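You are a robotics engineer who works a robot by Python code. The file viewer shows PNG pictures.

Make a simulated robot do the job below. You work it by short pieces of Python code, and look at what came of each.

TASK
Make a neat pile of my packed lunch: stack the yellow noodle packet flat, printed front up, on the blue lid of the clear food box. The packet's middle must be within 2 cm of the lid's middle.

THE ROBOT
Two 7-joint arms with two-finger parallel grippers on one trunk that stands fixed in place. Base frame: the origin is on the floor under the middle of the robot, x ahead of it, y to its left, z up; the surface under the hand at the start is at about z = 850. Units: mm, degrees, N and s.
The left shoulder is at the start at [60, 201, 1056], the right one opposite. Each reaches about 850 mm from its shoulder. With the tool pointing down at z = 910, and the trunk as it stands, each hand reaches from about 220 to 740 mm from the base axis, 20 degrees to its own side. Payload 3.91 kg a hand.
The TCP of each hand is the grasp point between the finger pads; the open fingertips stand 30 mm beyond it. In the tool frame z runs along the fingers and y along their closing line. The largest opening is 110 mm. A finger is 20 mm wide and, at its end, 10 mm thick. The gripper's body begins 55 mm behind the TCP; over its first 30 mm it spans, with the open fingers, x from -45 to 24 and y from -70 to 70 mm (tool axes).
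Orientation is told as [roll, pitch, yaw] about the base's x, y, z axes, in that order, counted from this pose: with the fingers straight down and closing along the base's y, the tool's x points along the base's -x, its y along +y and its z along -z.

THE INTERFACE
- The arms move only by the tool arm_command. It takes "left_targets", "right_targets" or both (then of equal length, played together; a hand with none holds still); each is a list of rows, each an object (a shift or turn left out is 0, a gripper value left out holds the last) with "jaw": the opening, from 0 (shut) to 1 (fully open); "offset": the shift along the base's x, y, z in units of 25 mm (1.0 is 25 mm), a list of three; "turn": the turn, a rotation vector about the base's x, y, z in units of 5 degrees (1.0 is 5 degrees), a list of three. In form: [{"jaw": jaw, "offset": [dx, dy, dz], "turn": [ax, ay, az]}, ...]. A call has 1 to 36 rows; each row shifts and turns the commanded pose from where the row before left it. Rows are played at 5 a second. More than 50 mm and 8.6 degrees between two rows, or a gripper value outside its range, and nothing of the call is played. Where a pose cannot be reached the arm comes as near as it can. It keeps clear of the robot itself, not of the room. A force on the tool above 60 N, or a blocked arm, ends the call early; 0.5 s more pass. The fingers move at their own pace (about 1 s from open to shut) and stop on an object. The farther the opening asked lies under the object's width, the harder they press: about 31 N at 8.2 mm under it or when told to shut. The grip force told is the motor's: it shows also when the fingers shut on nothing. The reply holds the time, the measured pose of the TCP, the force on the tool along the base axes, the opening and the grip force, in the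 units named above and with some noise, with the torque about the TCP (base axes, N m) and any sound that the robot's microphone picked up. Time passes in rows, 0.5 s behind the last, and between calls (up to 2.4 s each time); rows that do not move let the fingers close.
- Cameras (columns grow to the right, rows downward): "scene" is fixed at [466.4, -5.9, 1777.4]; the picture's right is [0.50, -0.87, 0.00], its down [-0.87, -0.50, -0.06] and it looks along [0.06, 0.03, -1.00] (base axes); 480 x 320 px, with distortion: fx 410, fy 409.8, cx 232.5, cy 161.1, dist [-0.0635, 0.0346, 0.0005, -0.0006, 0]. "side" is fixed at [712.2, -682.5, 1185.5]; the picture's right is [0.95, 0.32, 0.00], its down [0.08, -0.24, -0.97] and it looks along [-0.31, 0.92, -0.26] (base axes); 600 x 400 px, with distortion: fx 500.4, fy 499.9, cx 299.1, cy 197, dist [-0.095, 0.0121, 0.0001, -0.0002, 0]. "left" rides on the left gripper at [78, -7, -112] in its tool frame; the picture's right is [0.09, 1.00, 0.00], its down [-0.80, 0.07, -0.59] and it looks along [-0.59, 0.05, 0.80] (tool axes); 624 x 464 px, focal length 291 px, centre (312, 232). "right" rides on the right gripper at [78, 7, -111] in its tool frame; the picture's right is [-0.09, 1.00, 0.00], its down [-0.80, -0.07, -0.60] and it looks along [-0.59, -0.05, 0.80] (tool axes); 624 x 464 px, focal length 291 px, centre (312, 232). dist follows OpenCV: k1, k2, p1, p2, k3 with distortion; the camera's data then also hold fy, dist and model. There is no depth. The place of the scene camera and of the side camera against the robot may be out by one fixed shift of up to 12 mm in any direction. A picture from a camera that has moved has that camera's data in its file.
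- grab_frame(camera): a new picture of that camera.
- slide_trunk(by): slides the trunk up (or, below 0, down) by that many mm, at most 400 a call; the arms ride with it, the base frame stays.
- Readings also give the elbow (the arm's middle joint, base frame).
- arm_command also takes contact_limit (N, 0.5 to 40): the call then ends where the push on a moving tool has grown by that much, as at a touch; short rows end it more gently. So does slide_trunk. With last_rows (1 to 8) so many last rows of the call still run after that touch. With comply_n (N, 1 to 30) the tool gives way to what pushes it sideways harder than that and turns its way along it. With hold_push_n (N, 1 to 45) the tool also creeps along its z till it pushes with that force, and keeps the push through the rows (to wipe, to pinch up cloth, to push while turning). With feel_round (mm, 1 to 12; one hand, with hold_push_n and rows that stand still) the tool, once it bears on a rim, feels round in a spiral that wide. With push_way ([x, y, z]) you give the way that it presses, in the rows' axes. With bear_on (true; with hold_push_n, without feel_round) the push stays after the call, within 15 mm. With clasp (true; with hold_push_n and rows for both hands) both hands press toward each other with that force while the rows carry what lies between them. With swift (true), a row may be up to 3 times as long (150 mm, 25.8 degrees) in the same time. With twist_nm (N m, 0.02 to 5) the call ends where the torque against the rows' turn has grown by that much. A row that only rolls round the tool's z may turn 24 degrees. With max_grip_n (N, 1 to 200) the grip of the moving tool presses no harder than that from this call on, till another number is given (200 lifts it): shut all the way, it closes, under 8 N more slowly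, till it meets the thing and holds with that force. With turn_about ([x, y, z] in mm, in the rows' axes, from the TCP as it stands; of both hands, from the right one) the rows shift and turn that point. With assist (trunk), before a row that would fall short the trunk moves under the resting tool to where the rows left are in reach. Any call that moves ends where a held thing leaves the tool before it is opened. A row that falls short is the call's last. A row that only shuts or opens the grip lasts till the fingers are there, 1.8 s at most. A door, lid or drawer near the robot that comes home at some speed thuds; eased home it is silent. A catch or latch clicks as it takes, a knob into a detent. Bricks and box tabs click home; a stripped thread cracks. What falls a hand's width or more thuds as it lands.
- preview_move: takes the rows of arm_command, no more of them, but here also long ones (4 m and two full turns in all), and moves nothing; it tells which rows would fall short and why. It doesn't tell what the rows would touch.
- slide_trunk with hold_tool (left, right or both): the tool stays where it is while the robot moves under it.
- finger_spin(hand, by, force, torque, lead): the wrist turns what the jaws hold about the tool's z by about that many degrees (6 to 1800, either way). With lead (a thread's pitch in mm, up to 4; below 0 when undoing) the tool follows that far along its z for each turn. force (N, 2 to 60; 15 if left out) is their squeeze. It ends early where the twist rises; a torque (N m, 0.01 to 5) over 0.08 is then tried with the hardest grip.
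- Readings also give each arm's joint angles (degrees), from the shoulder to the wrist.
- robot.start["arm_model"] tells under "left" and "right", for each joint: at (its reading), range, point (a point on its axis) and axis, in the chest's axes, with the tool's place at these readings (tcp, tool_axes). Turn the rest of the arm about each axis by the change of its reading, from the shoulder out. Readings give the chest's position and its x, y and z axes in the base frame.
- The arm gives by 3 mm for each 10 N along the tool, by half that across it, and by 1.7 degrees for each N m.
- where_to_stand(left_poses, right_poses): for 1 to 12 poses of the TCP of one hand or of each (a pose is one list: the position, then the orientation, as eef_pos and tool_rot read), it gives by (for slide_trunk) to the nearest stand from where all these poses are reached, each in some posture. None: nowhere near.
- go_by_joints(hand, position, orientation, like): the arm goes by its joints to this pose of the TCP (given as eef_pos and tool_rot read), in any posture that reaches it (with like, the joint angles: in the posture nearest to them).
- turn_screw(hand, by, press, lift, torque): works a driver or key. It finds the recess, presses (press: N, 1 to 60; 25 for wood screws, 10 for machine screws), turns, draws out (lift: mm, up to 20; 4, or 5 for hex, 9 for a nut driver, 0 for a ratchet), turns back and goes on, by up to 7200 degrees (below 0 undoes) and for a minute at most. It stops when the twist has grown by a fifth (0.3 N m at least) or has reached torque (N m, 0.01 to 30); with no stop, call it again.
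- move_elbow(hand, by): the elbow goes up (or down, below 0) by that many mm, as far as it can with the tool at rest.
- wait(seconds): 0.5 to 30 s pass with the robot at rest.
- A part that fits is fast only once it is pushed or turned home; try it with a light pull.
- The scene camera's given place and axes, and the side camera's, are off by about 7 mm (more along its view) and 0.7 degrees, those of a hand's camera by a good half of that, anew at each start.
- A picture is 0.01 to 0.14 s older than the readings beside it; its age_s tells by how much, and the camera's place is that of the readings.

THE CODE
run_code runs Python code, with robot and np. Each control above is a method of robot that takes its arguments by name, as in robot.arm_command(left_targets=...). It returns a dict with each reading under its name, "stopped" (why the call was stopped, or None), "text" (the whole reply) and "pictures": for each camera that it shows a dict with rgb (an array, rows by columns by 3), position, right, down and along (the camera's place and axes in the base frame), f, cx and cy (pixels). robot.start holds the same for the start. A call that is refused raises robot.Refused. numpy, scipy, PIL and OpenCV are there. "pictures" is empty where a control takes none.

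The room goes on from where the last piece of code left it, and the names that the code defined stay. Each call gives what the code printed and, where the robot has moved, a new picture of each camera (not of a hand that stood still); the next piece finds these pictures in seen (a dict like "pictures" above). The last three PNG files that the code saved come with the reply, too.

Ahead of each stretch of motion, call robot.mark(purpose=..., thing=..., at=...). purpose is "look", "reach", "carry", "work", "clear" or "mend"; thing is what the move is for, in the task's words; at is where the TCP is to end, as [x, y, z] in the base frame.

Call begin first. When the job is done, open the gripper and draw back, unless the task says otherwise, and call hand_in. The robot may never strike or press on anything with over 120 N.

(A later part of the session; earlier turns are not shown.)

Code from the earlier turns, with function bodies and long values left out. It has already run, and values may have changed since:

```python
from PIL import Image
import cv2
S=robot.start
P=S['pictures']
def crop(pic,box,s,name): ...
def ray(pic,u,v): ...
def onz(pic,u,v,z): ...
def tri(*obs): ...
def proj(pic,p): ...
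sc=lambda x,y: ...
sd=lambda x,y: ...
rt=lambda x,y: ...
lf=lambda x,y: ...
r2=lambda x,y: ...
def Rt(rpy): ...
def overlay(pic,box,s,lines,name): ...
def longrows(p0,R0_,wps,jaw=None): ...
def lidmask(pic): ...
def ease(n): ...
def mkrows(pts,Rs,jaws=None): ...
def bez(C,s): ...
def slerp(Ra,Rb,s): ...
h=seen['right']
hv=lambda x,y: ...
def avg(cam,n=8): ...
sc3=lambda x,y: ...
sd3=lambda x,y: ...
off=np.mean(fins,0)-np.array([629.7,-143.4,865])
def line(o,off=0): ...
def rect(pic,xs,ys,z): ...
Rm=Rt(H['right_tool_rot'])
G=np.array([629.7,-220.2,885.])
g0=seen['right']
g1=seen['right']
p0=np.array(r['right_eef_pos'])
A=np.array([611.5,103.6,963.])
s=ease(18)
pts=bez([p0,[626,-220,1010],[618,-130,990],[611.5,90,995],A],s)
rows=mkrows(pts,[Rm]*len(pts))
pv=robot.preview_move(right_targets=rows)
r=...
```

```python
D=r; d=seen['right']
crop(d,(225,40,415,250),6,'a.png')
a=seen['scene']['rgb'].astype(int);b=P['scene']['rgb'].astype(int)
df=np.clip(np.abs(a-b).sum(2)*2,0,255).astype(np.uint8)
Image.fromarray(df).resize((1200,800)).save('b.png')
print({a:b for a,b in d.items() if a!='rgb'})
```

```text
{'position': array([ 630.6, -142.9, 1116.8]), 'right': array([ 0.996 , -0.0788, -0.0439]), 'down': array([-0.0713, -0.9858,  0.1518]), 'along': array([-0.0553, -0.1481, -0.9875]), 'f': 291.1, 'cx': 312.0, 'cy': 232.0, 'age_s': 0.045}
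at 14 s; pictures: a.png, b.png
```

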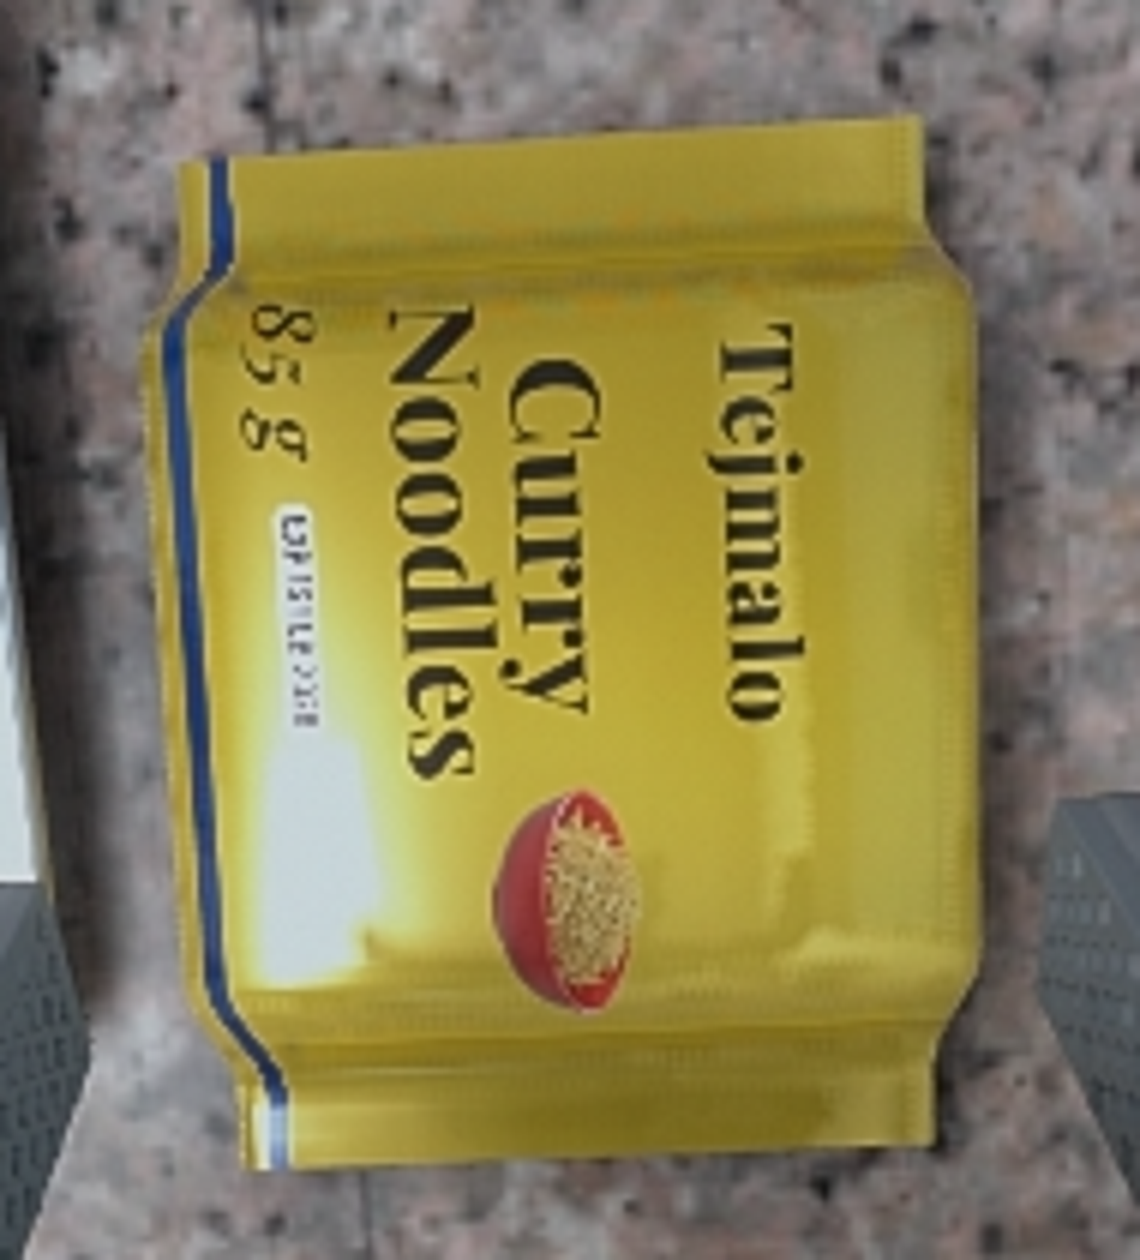

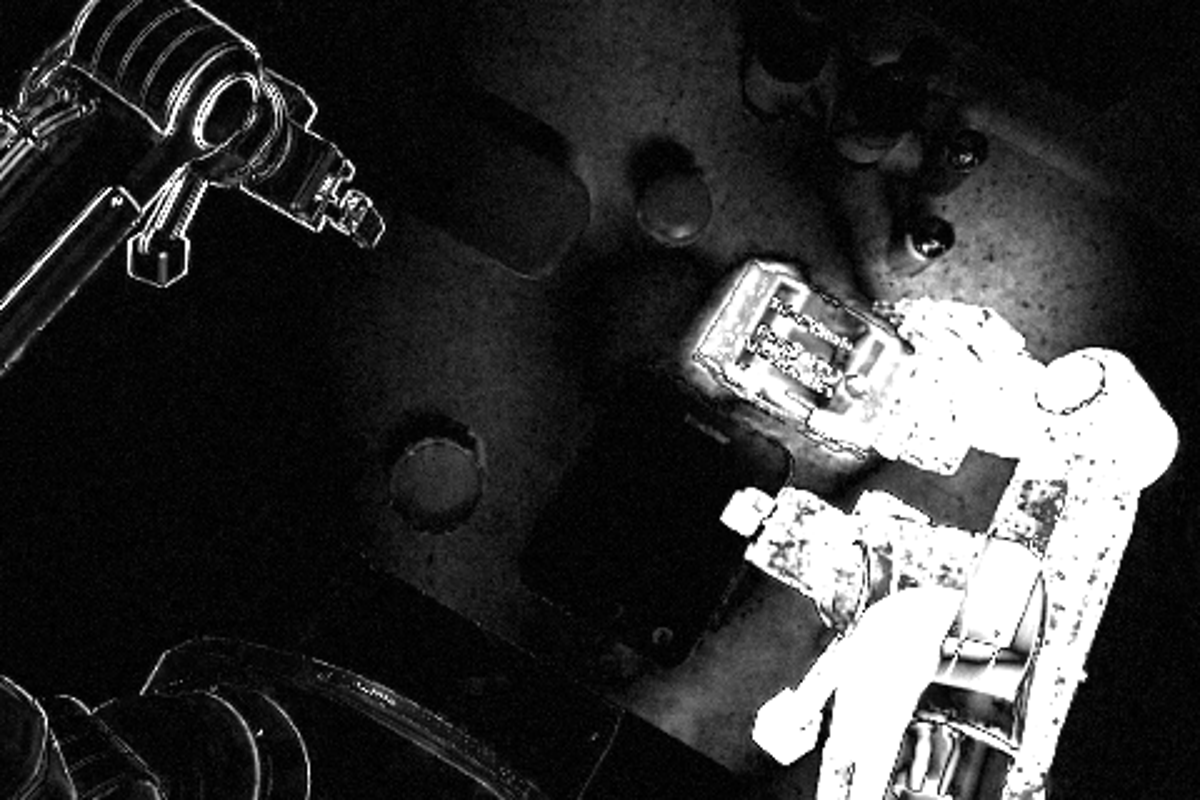

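```python
dv=lambda x,y:(d,225+(x+.5)/6-.5,40+(y+.5)/6-.5)
C=np.array([onz(*dv(*q),865) for q in [(181,163),(920,115),(934,1143),(246,1171)]])
print(C.round(1),C.mean(0),[np.linalg.norm(C[i]-C[(i+1)%4]).round(1) for i in range(4)])
ax=(C[0]+C[1]-C[2]-C[3]);print('yaw',np.degrees(np.arctan2(-ax[0],ax[1])),np.degrees(np.arctan2((C[1]-C[0]+C[2]-C[3])[1],(C[1]-C[0]+C[2]-C[3])[0])))
print('timer',onz(*sc(652,315),908)-[20.5,-1,0], onz(*sc(724,315),900)-[20.5,-1,0])
crop(g1,(180,120,460,260),5,'a.png')
im=Image.fromarray(seen['side']['rgb']).crop((290,230,470,390)).resize((1080,960),Image.BICUBIC);im.save('b.png')
```

```text
[[ 580.8  -41.9  865. ]
 [ 679.8  -45.5  865. ]
 [ 675.6 -183.3  865. ]
 [ 575.4 -180.2  865. ]] [ 627.90510177 -112.71440092  865.        ] [np.float64(99.1), np.float64(137.8), np.float64(100.3), np.float64(138.3)]
yaw -1.9933872017571257 -1.9144991893564665
timer [681.4051078   36.62153801 908.        ] [699.25513816   9.77716519 900.        ]
at 14 s; pictures: a.png, b.png
```

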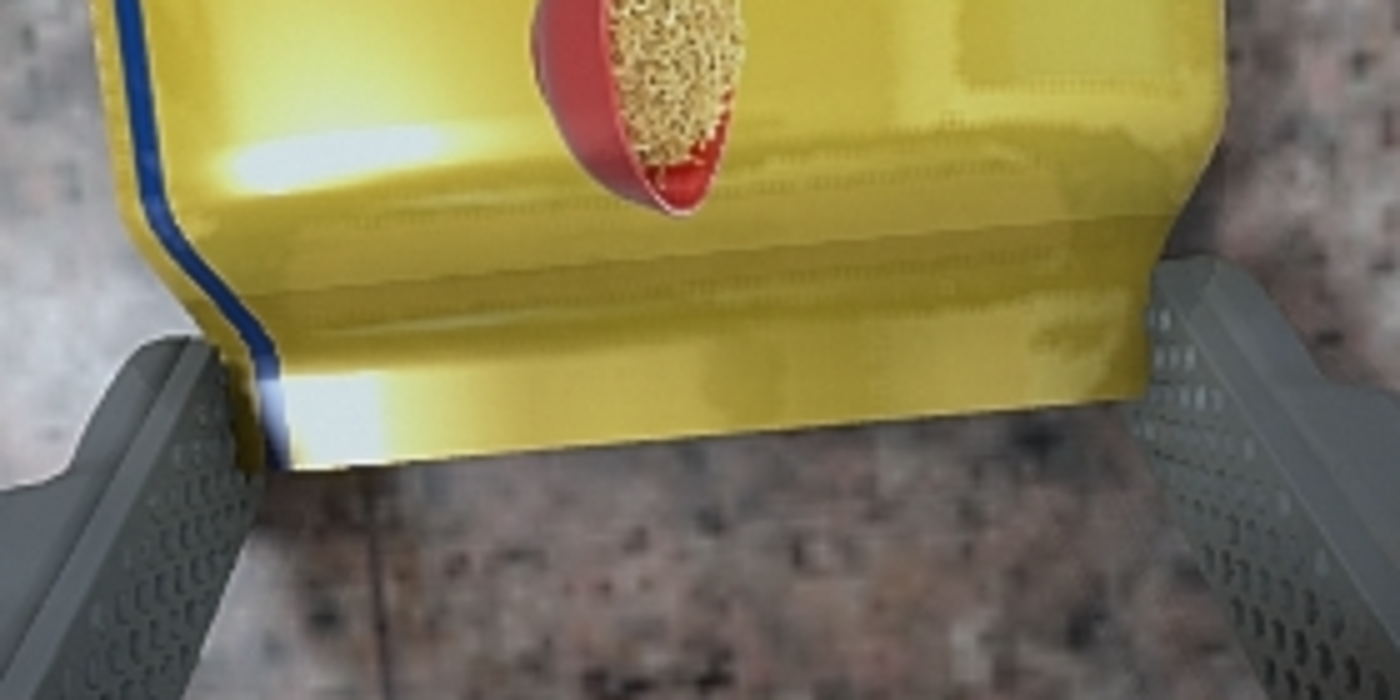

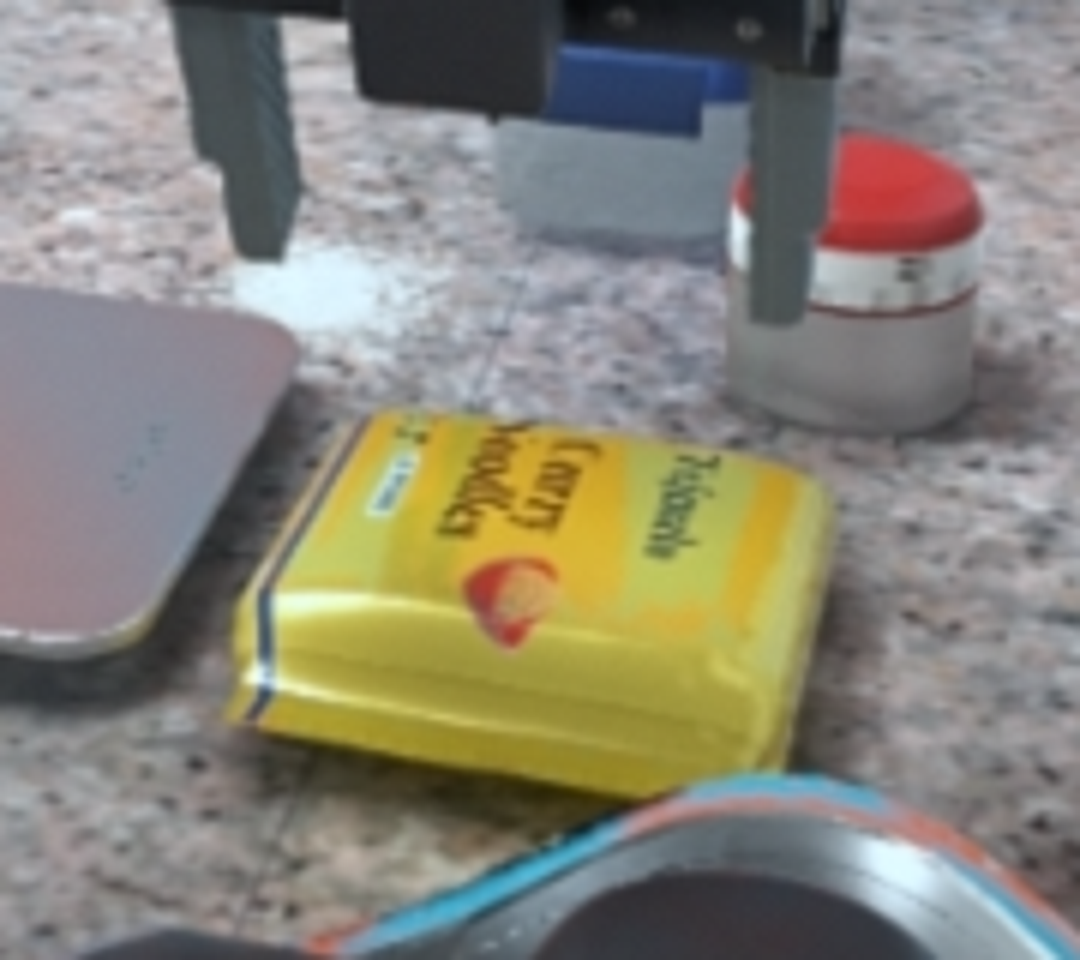

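```python
d2=robot.grab_frame(camera='right')['pictures']['right'];print(d2['position'],d2['age_s'])
crop(d2,(225,40,415,250),6,'a.png')
gv=lambda x,y:(g0,180+(x+.5)/5-.5,120+(y+.5)/5-.5)
print('fin NR',tri(gv(197,472),rt(148,307)),'fin FR',tri(gv(1159,399),rt(200,655)))
for z in (860,863,866): 
    a,b=onz(*gv(197,472),z),onz(*gv(1159,399),z);print(z,a.round(1),b.round(1),np.linalg.norm(a-b))
def sweep(A,B,xs,ys,blur=(1,1)):
    best=[]
    for z in np.arange(842,858,1.):
      a=cv2.GaussianBlur(rect(A,xs,ys,z),(0,0),blur[0])
      for dx in np.arange(-2,2.1,.5):
        for dy in np.arange(-3,3.1,.5):
            b=cv2.GaussianBlur(rect(B,xs+dx,ys+dy,z),(0,0),blur[1])
            best.append((round(float(np.corrcoef(a.ravel(),b.ravel())[0,1]),3),float(z),float(dx),float(dy)))
    return sorted(best)[-4:]
print(sweep(g0,d2,np.arange(580,680,.5),np.arange(-245,-222,.5),(2,1)))
print(sweep(h,d2,np.arange(570,720,.5),np.arange(-40,-32,.5),(2,1)))
```

```text
[ 630.6 -142.9 1116.8] 0.045
fin NR (array([ 578. , -213. ,  864.4]), [0.0, 0.0]) fin FR (array([ 679.6, -213.2,  868.2]), [0.3, 0.3])
860 [ 576.4 -213.3  860. ] [ 682.  -213.4  860. ] 105.65845898801146
863 [ 577.5 -213.1  863. ] [ 681.2 -213.2  863. ] 103.6699058075596
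866 [ 578.6 -213.   866. ] [ 680.3 -213.   866. ] 101.68135262710761
[(0.123, 842.0, -0.5, 3.0), (0.123, 843.0, -2.0, 3.0), (0.124, 842.0, -1.5, 3.0), (0.125, 842.0, -2.0, 3.0)]
[(0.776, 854.0, -2.0, 0.0), (0.779, 854.0, -1.5, 0.5), (0.786, 854.0, -2.0, 1.0), (0.8, 854.0, -2.0, 0.5)]
at 14 s; pictures: a.png
```

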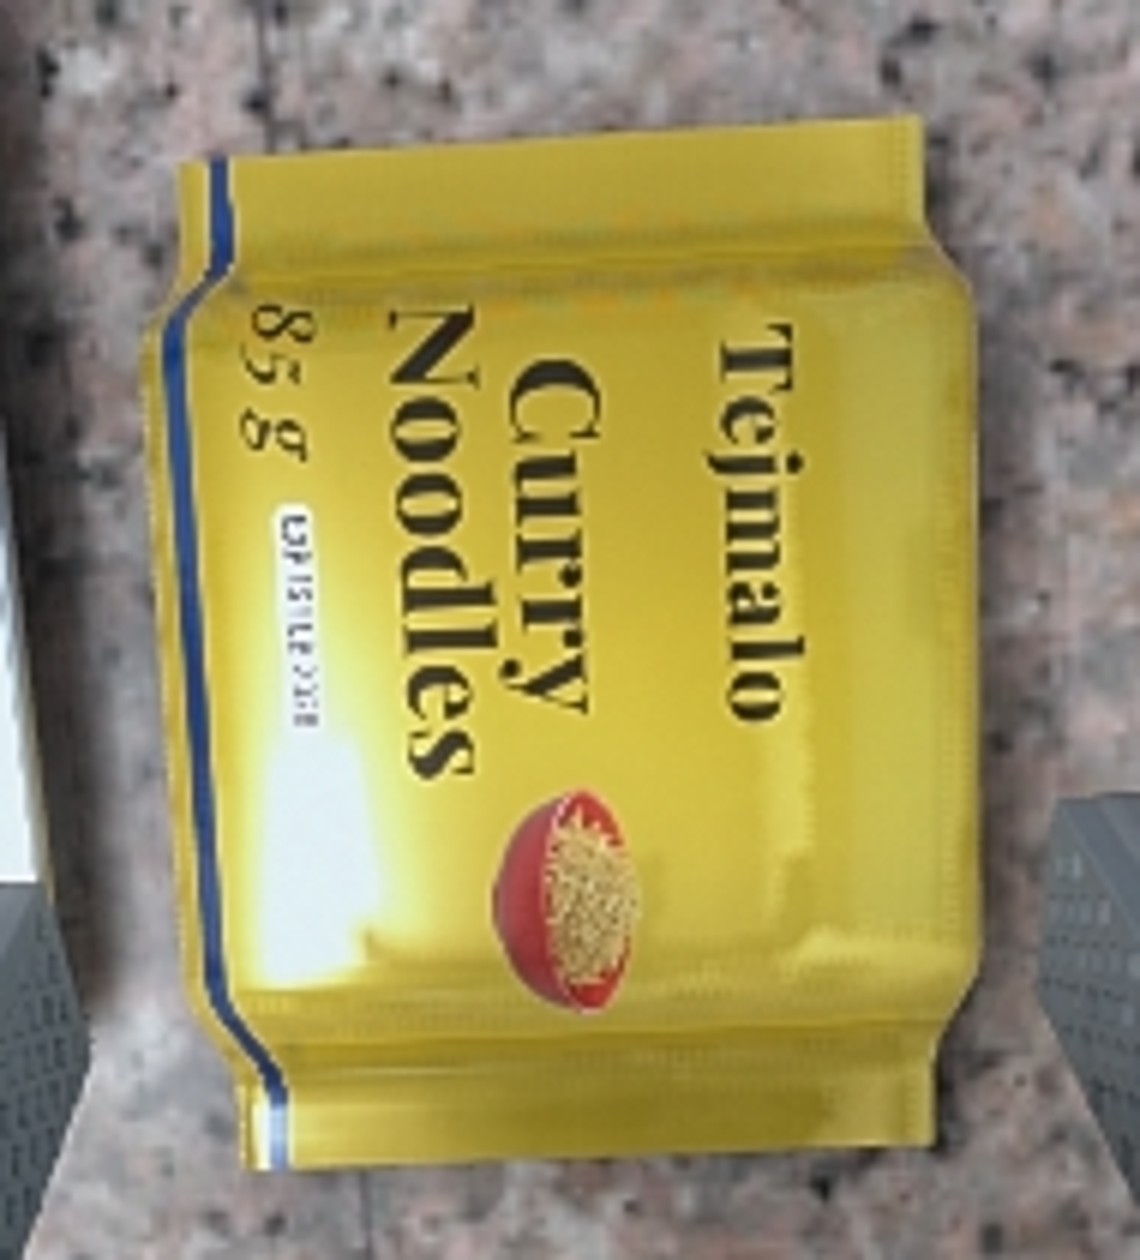

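```python
# PnP of the present hand picture against counter pattern seen in the hover picture
sift=cv2.SIFT_create(contrastThreshold=0.02)
def feats(pic,s=2):
    g=cv2.resize(cv2.cvtColor(pic['rgb'],cv2.COLOR_RGB2GRAY),None,fx=s,fy=s,interpolation=cv2.INTER_CUBIC)
    k,e=sift.detectAndCompute(g,None); return (np.array([q.pt for q in k])+.5)/s-.5,e
def match(A,B,z=850.5,tol=8):
    ka,ea=feats(A);kb,eb=feats(B)
    M=[m for m,n in cv2.BFMatcher().knnMatch(ea,eb,k=2) if m.distance<.75*n.distance]
    X=np.array([onz(A,*ka[m.queryIdx],z) for m in M]);U=np.array([kb[m.trainIdx] for m in M])
    Y=np.array([onz(B,*u,z) for u in U]);ok=np.linalg.norm(X-Y,axis=1)<tol
    return X[ok],U[ok],Y[ok]
X,U,Y=match(h,d2);print(len(X))
T,inl=cv2.estimateAffine2D(Y[:,:2].astype(np.float32),X[:,:2].astype(np.float32),ransacReprojThreshold=1.0)
print(T,inl.sum(),X[inl[:,0]>0].min(0),X[inl[:,0]>0].max(0),(X-Y)[inl[:,0]>0].mean(0))
c3=avg('scene',4)
crop(c3,(270,92,370,187),12,'a.png')
```

```text
877
[[ 9.98353166e-01 -1.11888543e-04  3.12408187e+00]
 [ 1.20043348e-03  9.98382029e-01 -5.09112925e-01]] 861 [ 350.61641818 -292.89800168  850.5       ] [845.13765026 -18.81106049 850.5       ] [2.05877903 0.48204661 0.        ]
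at 14 s; pictures: a.png
```

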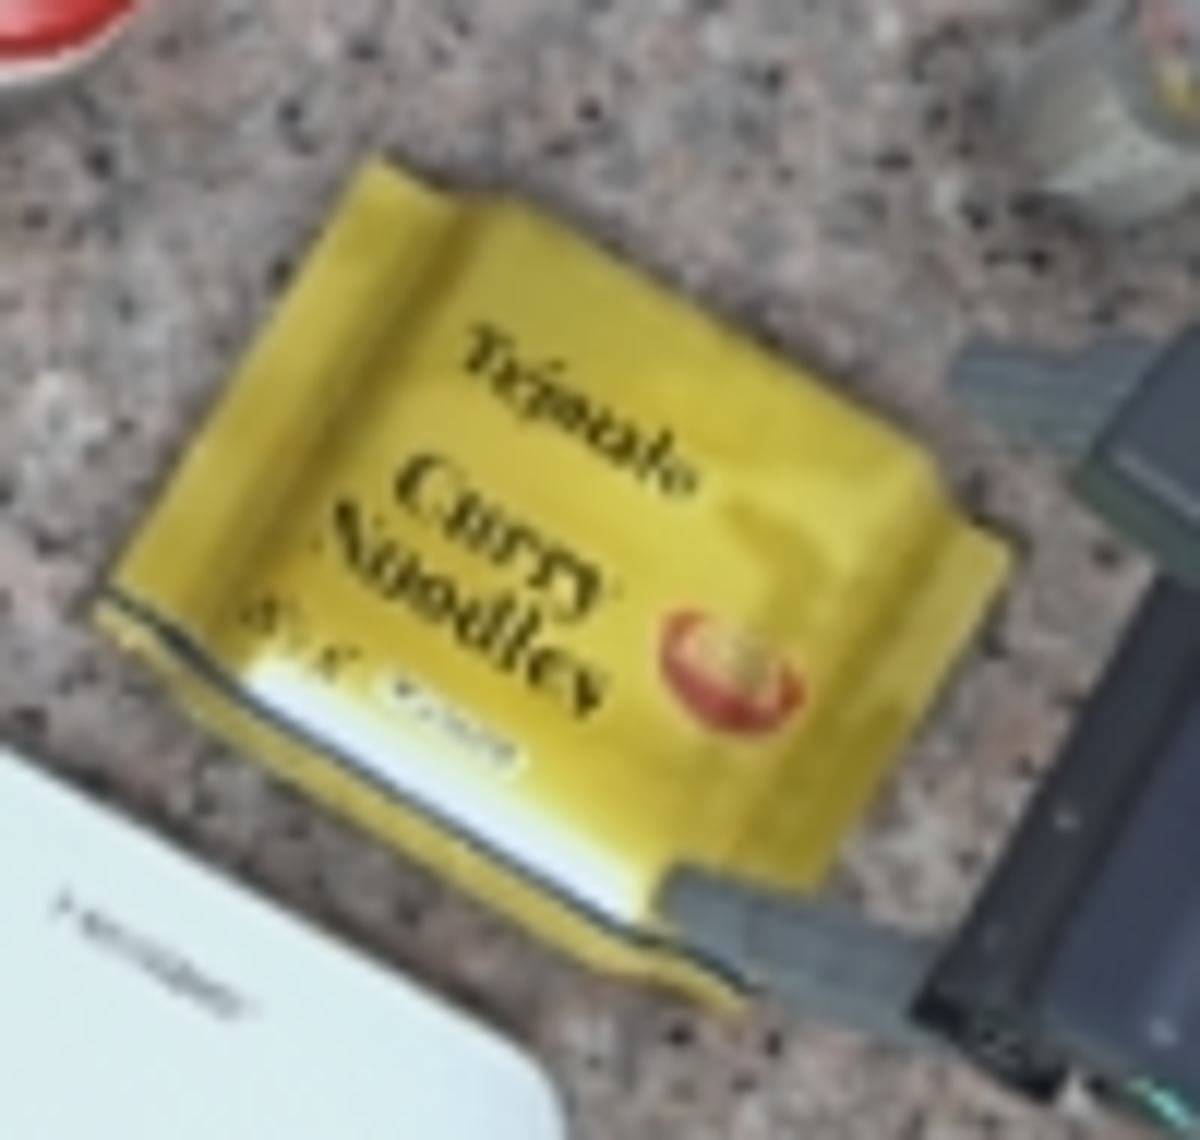

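```python
for q in (g0,g1,d2): print(q['position'],q['right'],q['down'],q['along'])
for z in (866,):
    print([onz(g1,180+(x+.5)/5-.5,120+(y+.5)/5-.5,z).round(1) for x,y in [(250,470),(1140,398)]])
sc4=lambda x,y:(c3,270+(x+.5)/12-.5,92+(y+.5)/12-.5)
C2=np.array([onz(*sc4(*q),865) for q in [(85,615),(375,150),(1018,545),(742,1018)]])-off
print(C2.round(1),C2.mean(0))
l0=avg('left',2)
pl=np.array(D['left_eef_pos']);Rl=Rt(D['left_tool_rot'])
L=[([pl+Rl@np.array(q) for q in [(10,s*55,-30),(10,s*55,30),(-10,s*55,30),(-10,s*55,-30)]],'red') for s in (1,-1)]
overlay(l0,(110,140,510,300),3,L,'a.png')
Image.fromarray(P['side']['rgb']).crop((170,0,420,170)).resize((1250,850),Image.BICUBIC).save('b.png')
```

```text
[ 636.4 -203.  1019.4] [ 0.9959 -0.0789 -0.0447] [-0.0712 -0.9856  0.1538] [-0.0562 -0.1499 -0.9871]
[ 635.2 -203.8 1018.6] [ 0.996  -0.078  -0.0436] [-0.0707 -0.9865  0.1476] [-0.0545 -0.144  -0.9881]
[ 630.6 -142.9 1116.8] [ 0.996  -0.0788 -0.0439] [-0.0713 -0.9858  0.1518] [-0.0553 -0.1481 -0.9875]
[array([ 583.8, -213. ,  866. ]), array([ 677.2, -212.6,  866. ])]
[[ 581.1  -37.7  865. ]
 [ 685.   -42.1  865. ]
 [ 680.  -183.6  865. ]
 [ 576.4 -181.1  865. ]] [ 630.65322476 -111.12899354  865.        ]
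at 14 s; pictures: a.png, b.png
```

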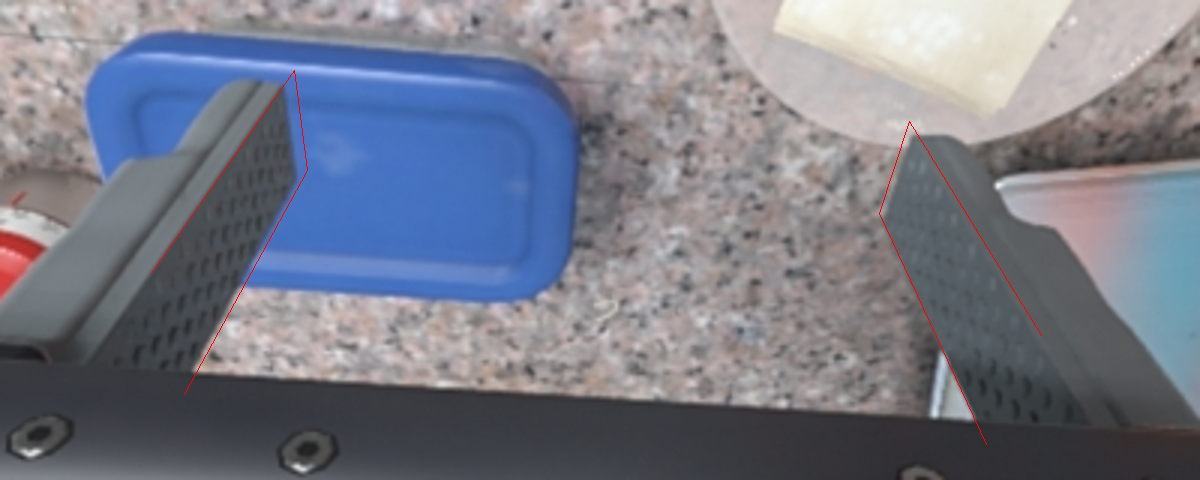

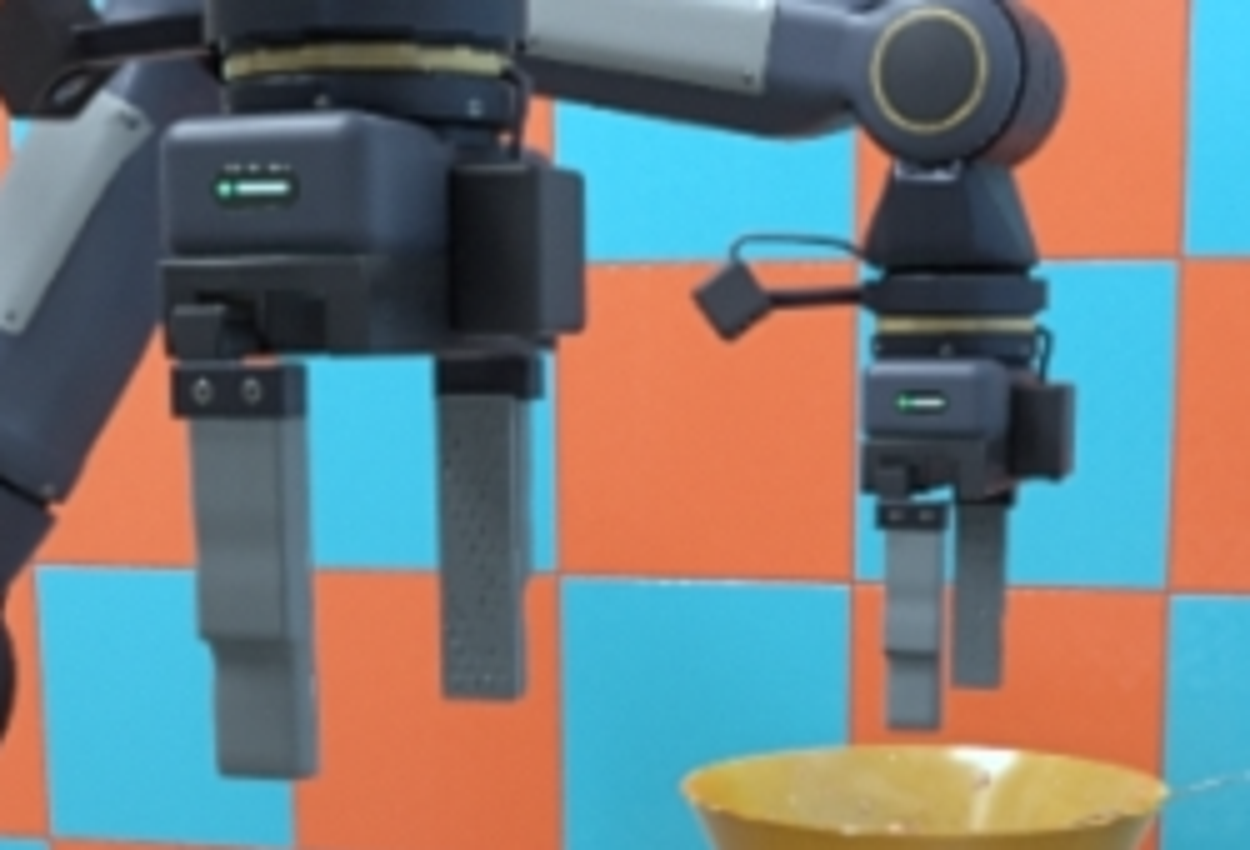

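```python
TH=20
def grips(c,psi,zt,back=0,rel=68.7):
    u=np.array([-np.sin(np.radians(psi)),np.cos(np.radians(psi)),0])
    RL,RR=Rt([0,TH,90+psi]),Rt([0,TH,-90+psi])
    c=np.array([c[0],c[1],zt],float)
    return (c+rel*u-back*RL[:,2],[0,TH,90+psi]),(c-rel*u-back*RR[:,2],[0,TH,-90+psi])
pc=(629.5,-112.0);psi=-2
seq=[grips(pc,psi,884.5,38),grips(pc,psi,884.5),grips(pc,psi,970),grips((611.5,180),0,970),grips((611.5,180),0,945),grips((611.5,180),0,945,90)]
for a in seq: print(a[0][0].round(1),a[1][0].round(1))
pr=np.array(D['right_eef_pos']);Rr=Rt(D['right_tool_rot'])
print(robot.preview_move(left_targets=longrows(pl,Rl,[a[0] for a in seq]),right_targets=longrows(pr,Rr,[a[1] for a in seq]))['text'])
print('timer top',tri(sc(652,312),sd(531,318))[0], [ (z,onz(*sd(531,318),z).round(0)) for z in (900,905,910)])
s=ease(20)
HL,HR=seq[0]
ptsL=bez([pl,[570,170,1060],[632,-20,1030],HL[0]],s);RsL=slerp(Rl,Rt(HL[1]),s)
s2_=np.concatenate([ease(12),np.ones(8)])
ptsR=bez([pr,[626,-200,975],HR[0]],s2_);RsR=slerp(Rr,Rt(HR[1]),s2_)
rowsL=mkrows(ptsL,RsL);rowsR=mkrows(ptsR,RsR,np.ones(21))
print(ptsL.round(0).tolist())
print(max(np.linalg.norm(r['turn'])*5 for r in rowsL),max(np.linalg.norm(r['offset'])*25 for r in rowsL))
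print(robot.preview_move(left_targets=rowsL,right_targets=rowsR)['text'])
```

```text
[632.4 -30.4 920.2] [ 626.6 -193.6  920.2]
[631.9 -43.3 884.5] [ 627.1 -180.7  884.5]
[631.9 -43.3 970. ] [ 627.1 -180.7  970. ]
[611.5 248.7 970. ] [611.5 111.3 970. ]
[611.5 248.7 945. ] [611.5 111.3 945. ]
[ 611.5  279.5 1029.6] [ 611.5   80.5 1029.6]
every row is in reach
timer top [691.8  34.5 910.6] [(900, array([681.,  53., 900.])), (905, array([682.,  41., 905.])), (910, array([682.,  28., 910.]))]
[[516.0, 271.0, 1076.0], [517.0, 269.0, 1075.0], [520.0, 263.0, 1074.0], [525.0, 253.0, 1073.0], [532.0, 240.0, 1071.0], [540.0, 222.0, 1068.0], [550.0, 199.0, 1063.0], [561.0, 174.0, 1058.0], [572.0, 145.0, 1052.0], [583.0, 116.0, 1043.0], [594.0, 86.0, 1033.0], [604.0, 58.0, 1021.0], [613.0, 34.0, 1008.0], [620.0, 13.0, 994.0], [625.0, -3.0, 978.0], [628.0, -15.0, 964.0], [631.0, -23.0, 950.0], [632.0, -27.0, 937.0], [632.0, -29.0, 928.0], [632.0, -30.0, 922.0], [632.0, -30.0, 920.0]]
7.020277340760606 33.013864765945364
every row is in reach
at 14 s; pictures: scene, side
```

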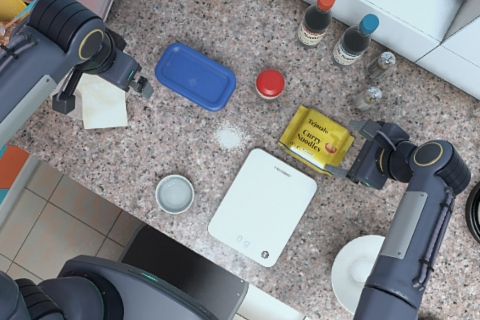

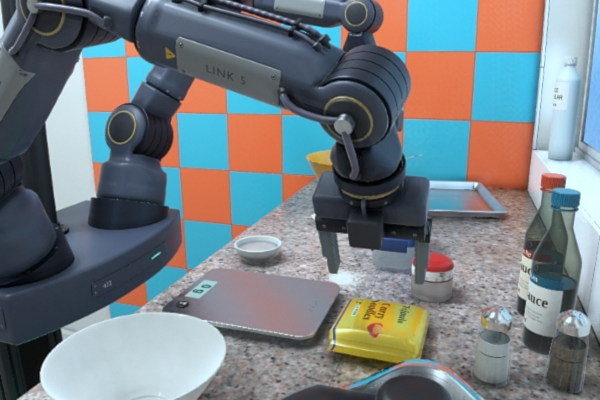

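```python
robot.mark(purpose='mend',thing='yellow noodle packet',at=HR[0].round(1).tolist())
r=robot.arm_command(left_targets=rowsL,right_targets=rowsR);print(r['text']);H2=r
```

```text
time_s: 18.6
left_eef_pos: [630.0, -29.3, 921.9]
left_tool_rot: [0.1, 19.7, 88.1]
left_ft_force: [0.3, 0.0, -0.9]
left_torque: [0.0, 0.0, -0.03]
left_opening: 109.9
left_finger_force: 0.0
left_joint angles: [-19.7, 67.4, -7.2, 47.1, 7.1, 66.4, 102.2]
left_elbow: [354.5, 148.4, 1215.3]
right_eef_pos: [625.3, -194.7, 921.2]
right_tool_rot: [0.0, 20.3, -92.0]
right_ft_force: [-0.3, 0.3, -0.1]
right_torque: [0.0, -0.02, -0.01]
right_opening: 110.0
right_finger_force: 0.0
right_joint angles: [-4.0, 55.2, -17.0, 58.6, 15.4, 67.4, 80.0]
right_elbow: [337.1, -249.4, 1244.1]
left joints allow a turn about the tool's z of: [290.0, -80.0]
right joints allow a turn about the tool's z of: [100.0, -280.0]
trunk travel left (down, up): [-500.0, 90.0]
chest position: [2.9, -1.0, 1056.0]
chest axes: [[1.0, 0.0, -0.003], [0.0, 1.0, 0.0006], [0.003, -0.0006, 1.0]]
at 19 s; pictures: scene, right, left, side
```

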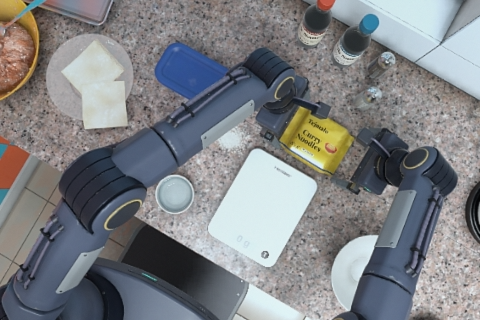

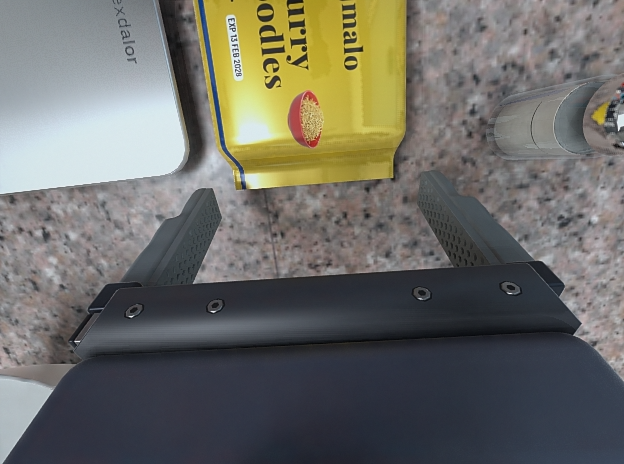

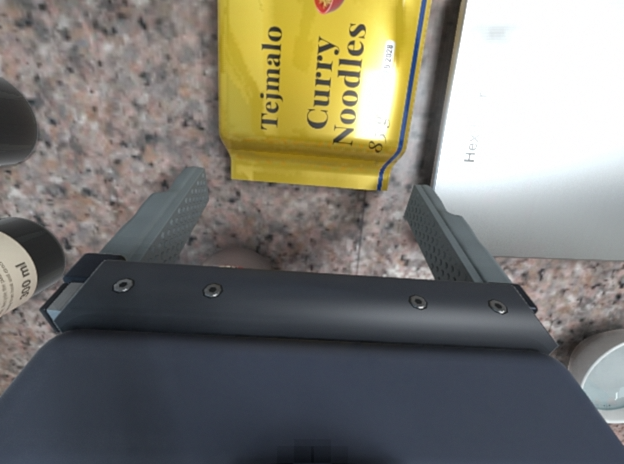

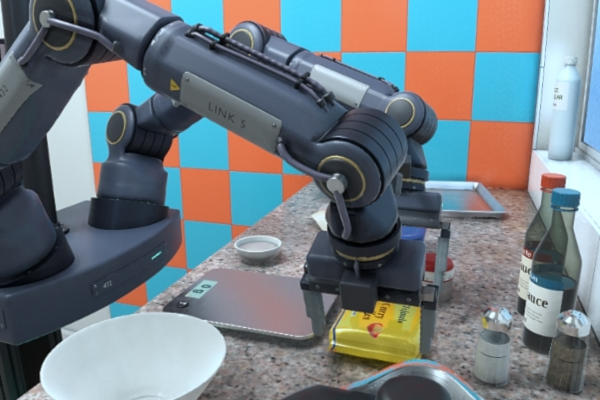

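```python
hr,hl=seen['right'],seen['left']
for q in (hr,hl): print(q['position'],q['right'],q['down'],q['along'])
crop(hr,(190,120,450,240),6,'a.png');crop(hl,(180,120,440,240),6,'b.png')
```

```text
[ 633.4 -160.5 1051.4] [ 0.9927 -0.1163 -0.0304] [-0.1033 -0.9549  0.2786] [-0.0614 -0.2736 -0.9599]
[ 637.6  -66.7 1054.5] [-0.9983 -0.0491  0.031 ] [-0.0379  0.9558  0.2917] [-0.0439  0.29   -0.956 ]
at 19 s; pictures: a.png, b.png
```

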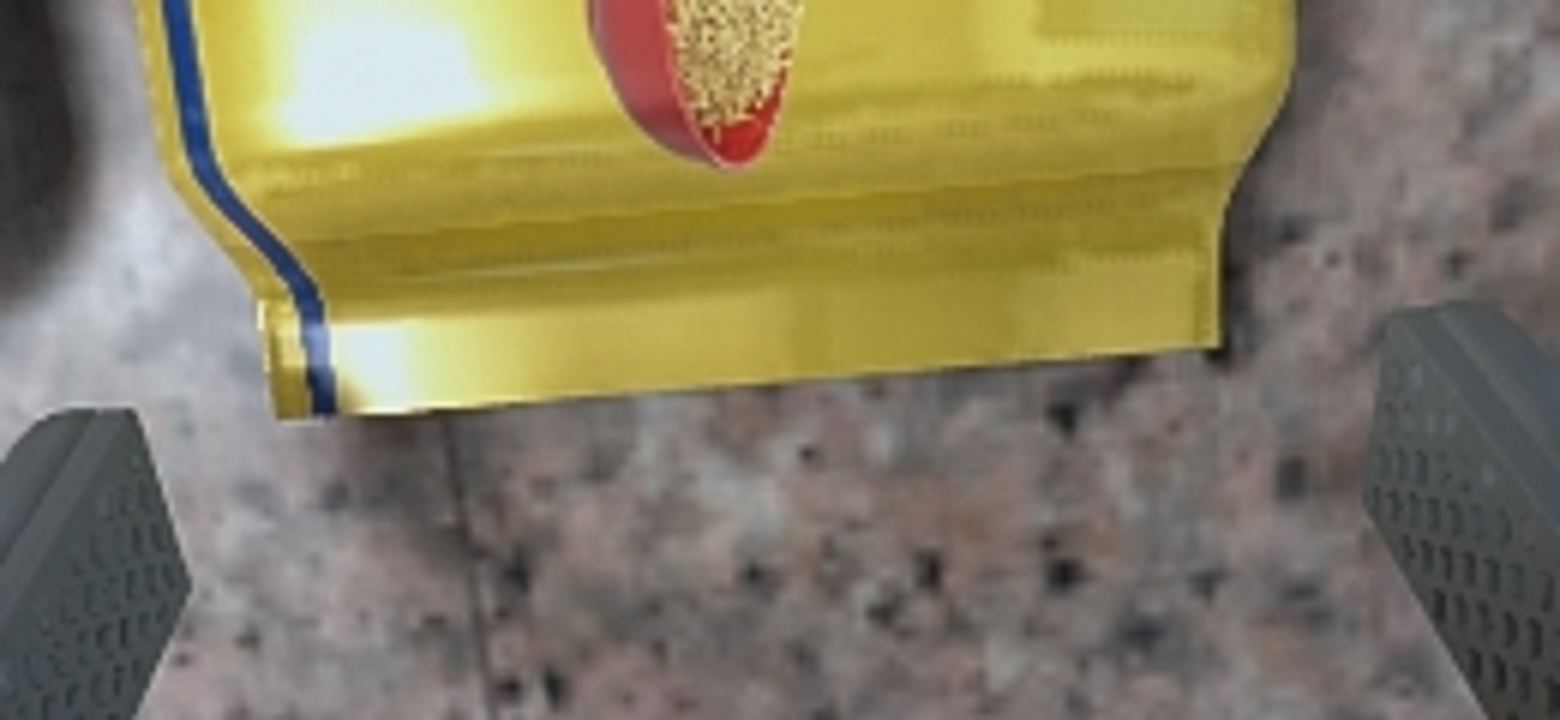

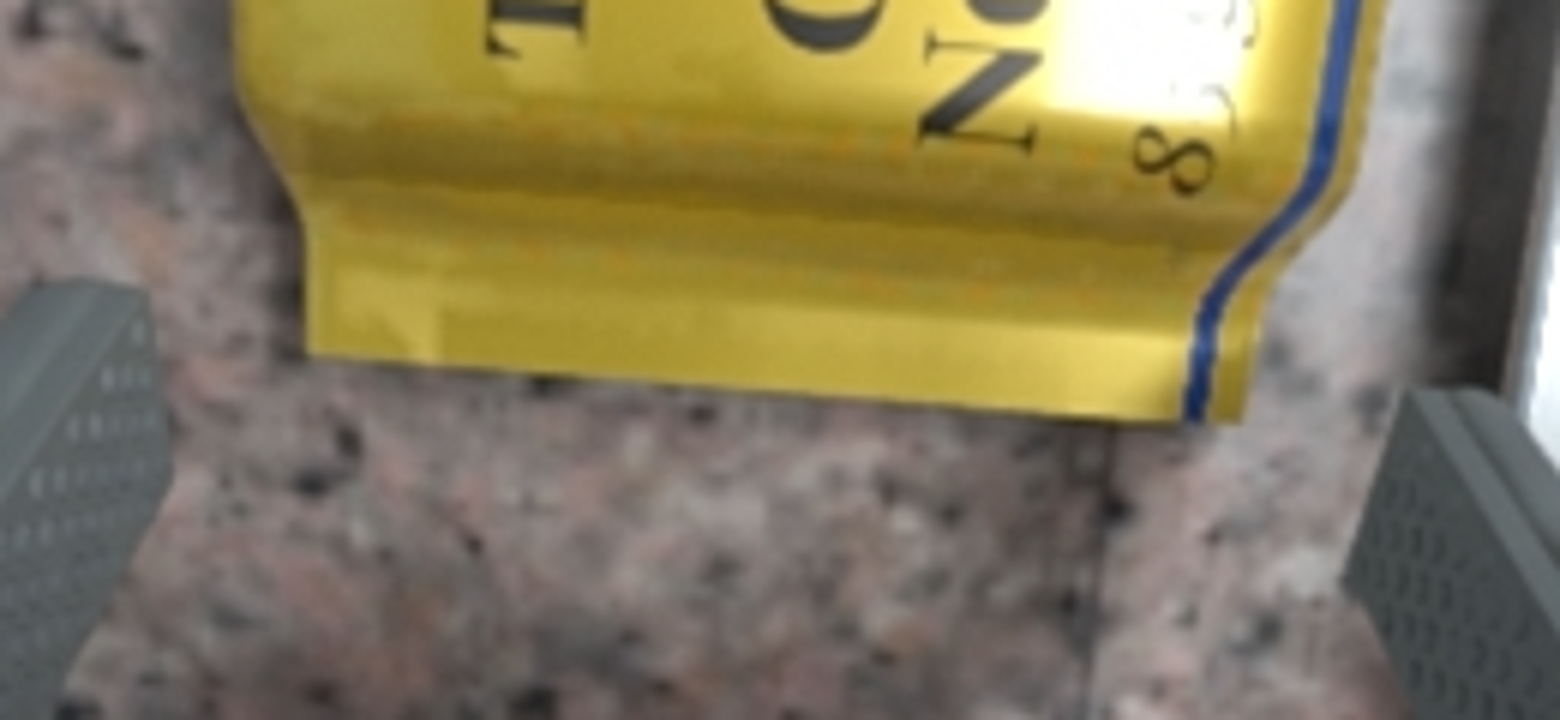

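```python
def toolcam(hand):
    pic=P[hand];p=np.array(S[hand+'_eef_pos']);R=Rt(S[hand+'_tool_rot'])
    o={k:pic[k] for k in ('f','cx','cy')}
    o['position']=R.T@(pic['position']-p)
    for k in ('right','down','along'): o[k]=R.T@pic[k]
    return o
res={}
for hand,org,tips,fin in (('right',(190,120),[(133,408),(192,585),(1388,312),(1362,500)],[(277,420),(1219,347)]),
                          ('left',(180,120),[(146,290),(175,470),(1406,390),(1340,582)],[(309,355),(1243,424)])):
    tc=toolcam(hand);px=lambda x,y:(org[0]+(x+.5)/6-.5,org[1]+(y+.5)/6-.5)
    T=np.array([onz(tc,*px(*q),30) for q in tips]);print(hand,tc['position'].round(1),'tips in tool',T.round(1).tolist(),'mean',T.mean(0).round(1))
    p=np.array(H2[hand+'_eef_pos']);R=Rt(H2[hand+'_tool_rot'])
    wc=dict(tc);wc['position']=p+R@(tc['position']-[T.mean(0)[0],T.mean(0)[1],0])
    for k in ('right','down','along'): wc[k]=R@tc[k]
    for z in (864,866,868):
        F=np.array([onz(wc,*px(*q),z) for q in fin]);print(z,F.round(1).tolist(),'mid',F.mean(0).round(1),'w',np.linalg.norm(F[0]-F[1]).round(1))
        if z==866: res[hand]=F.mean(0)
```

```text
right [  79.4    4.7 -110.6] tips in tool [[10.3, -55.7, 30.0], [-8.9, -55.7, 30.0], [9.7, 55.5, 30.0], [-9.3, 55.6, 30.0]] mean [ 0.5 -0.1 30. ]
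864 [[573.1, -179.1, 864.0], [674.3, -183.0, 864.0]] mid [ 623.7 -181.   864. ] w 101.3
866 [[573.7, -178.9, 866.0], [673.8, -182.7, 866.0]] mid [ 623.8 -180.8  866. ] w 100.2
868 [[574.3, -178.7, 868.0], [673.4, -182.5, 868.0]] mid [ 623.8 -180.6  868. ] w 99.1
left [  78.    -7.1 -114.2] tips in tool [[8.9, -58.3, 30.0], [-9.3, -58.0, 30.0], [9.2, 55.3, 30.0], [-12.0, 55.1, 30.0]] mean [-0.8 -1.5 30. ]
864 [[679.8, -41.4, 864.0], [577.3, -38.5, 864.0]] mid [628.5 -39.9 864. ] w 102.5
866 [[679.3, -41.6, 866.0], [577.9, -38.8, 866.0]] mid [628.6 -40.2 866. ] w 101.5
868 [[678.8, -41.8, 868.0], [578.5, -39.0, 868.0]] mid [628.7 -40.4 868. ] w 100.4
at 19 s; pictures: none, as the robot has not moved
```

```python
pL=np.array(H2['left_eef_pos']);pR=np.array(H2['right_eef_pos'])
GL=np.array([629.2,-41.3,884.7]);GR=np.array([624.4,-179.6,884.7])
s=ease(7);I=[np.eye(3)]*8
robot.mark(purpose='reach',thing='yellow noodle packet',at=GR.tolist())
r=robot.arm_command(left_targets=mkrows(bez([pL,GL],s),I),right_targets=mkrows(bez([pR,GR],s),I),contact_limit=6);print(r['text'])
```

```text
time_s: 20.8
left_eef_pos: [630.9, -42.2, 883.8]
left_tool_rot: [0.2, 19.6, 88.1]
left_ft_force: [-0.6, 0.2, -0.8]
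left_torque: [0.0, 0.01, -0.02]
left_opening: 109.9
left_finger_force: 0.1
left_joint angles: [-19.4, 71.4, -7.1, 46.8, 7.3, 62.8, 101.9]
left_elbow: [362.7, 137.1, 1191.7]
right_eef_pos: [624.3, -177.0, 885.0]
right_tool_rot: [0.0, 20.3, -92.0]
right_ft_force: [-0.4, -0.5, 0.3]
right_torque: [0.0, 0.0, 0.01]
right_opening: 110.0
right_finger_force: 0.1
right_joint angles: [-4.1, 58.1, -16.4, 60.7, 16.0, 62.4, 79.7]
right_elbow: [347.0, -245.6, 1231.9]
left joints allow a turn about the tool's z of: [290.0, -80.0]
right joints allow a turn about the tool's z of: [110.0, -280.0]
trunk travel left (down, up): [-500.0, 90.0]
chest position: [2.9, -1.0, 1056.0]
chest axes: [[1.0, 0.0, -0.0031], [0.0, 1.0, 0.0006], [0.0031, -0.0006, 1.0]]
at 21 s; pictures: scene, right, left, side
```

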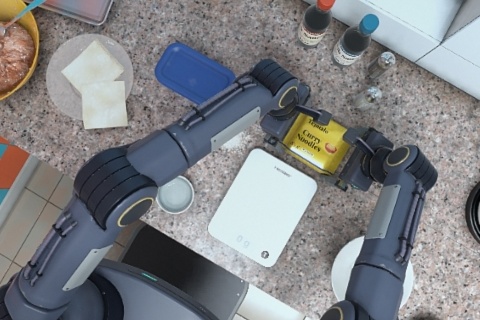

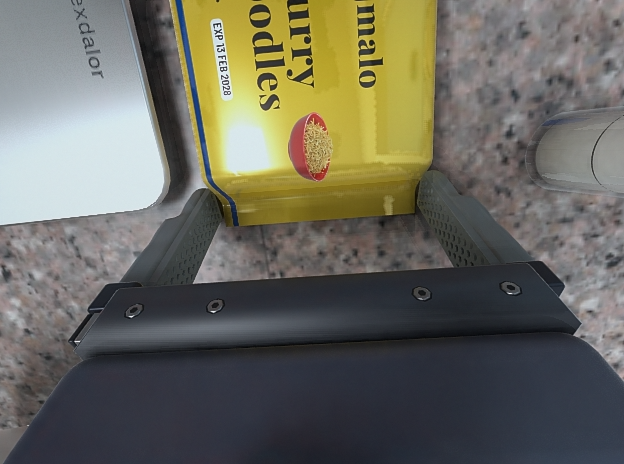

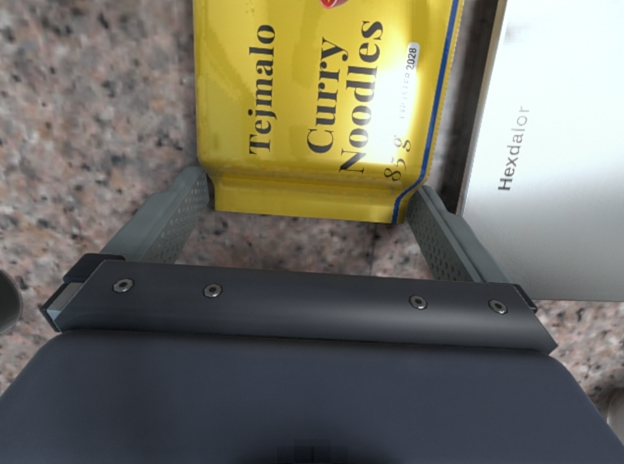

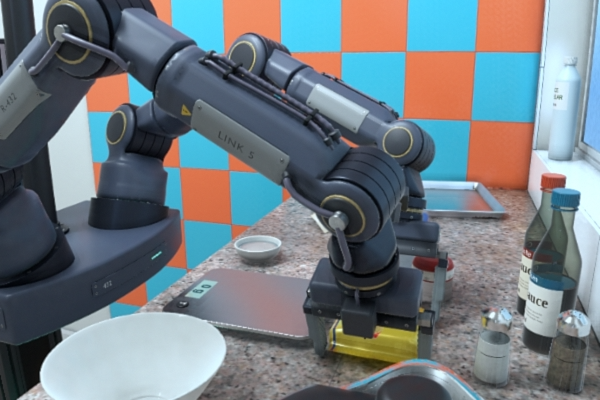

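```python
robot.mark(purpose='reach',thing='yellow noodle packet',at=GR.tolist())
r=robot.arm_command(left_targets=[{'jaw':0.8}],right_targets=[{'jaw':0.8}],max_grip_n=16);print(r['text']);K=r
```

```text
time_s: 22.2
left_eef_pos: [630.9, -42.0, 884.3]
left_tool_rot: [0.1, 20.1, 88.1]
left_ft_force: [-0.1, -0.8, -0.1]
left_mean force: [0.06, -0.03, 0.14]
left_torque: [0.02, 0.0, -0.04]
left_opening: 96.3
left_finger_force: 14.4
left_joint angles: [-19.3, 71.2, -6.9, 47.0, 7.5, 62.7, 101.8]
left_elbow: [363.0, 137.1, 1192.8]
right_eef_pos: [624.1, -176.9, 884.8]
right_tool_rot: [-0.1, 20.1, -92.0]
right_ft_force: [0.1, -0.1, 0.6]
right_mean force: [-0.07, -0.35, 0.06]
right_torque: [-0.02, -0.01, -0.05]
right_opening: 96.3
right_finger_force: 14.1
right_joint angles: [-4.2, 58.1, -16.5, 60.7, 15.9, 62.4, 79.8]
right_elbow: [347.0, -245.6, 1231.9]
left joints allow a turn about the tool's z of: [290.0, -80.0]
right joints allow a turn about the tool's z of: [110.0, -280.0]
trunk travel left (down, up): [-500.0, 90.0]
chest position: [3.0, -1.0, 1056.0]
chest axes: [[1.0, 0.0, -0.0031], [0.0, 1.0, 0.0005], [0.0031, -0.0005, 1.0]]
at 22 s; pictures: scene, right, left, side
```

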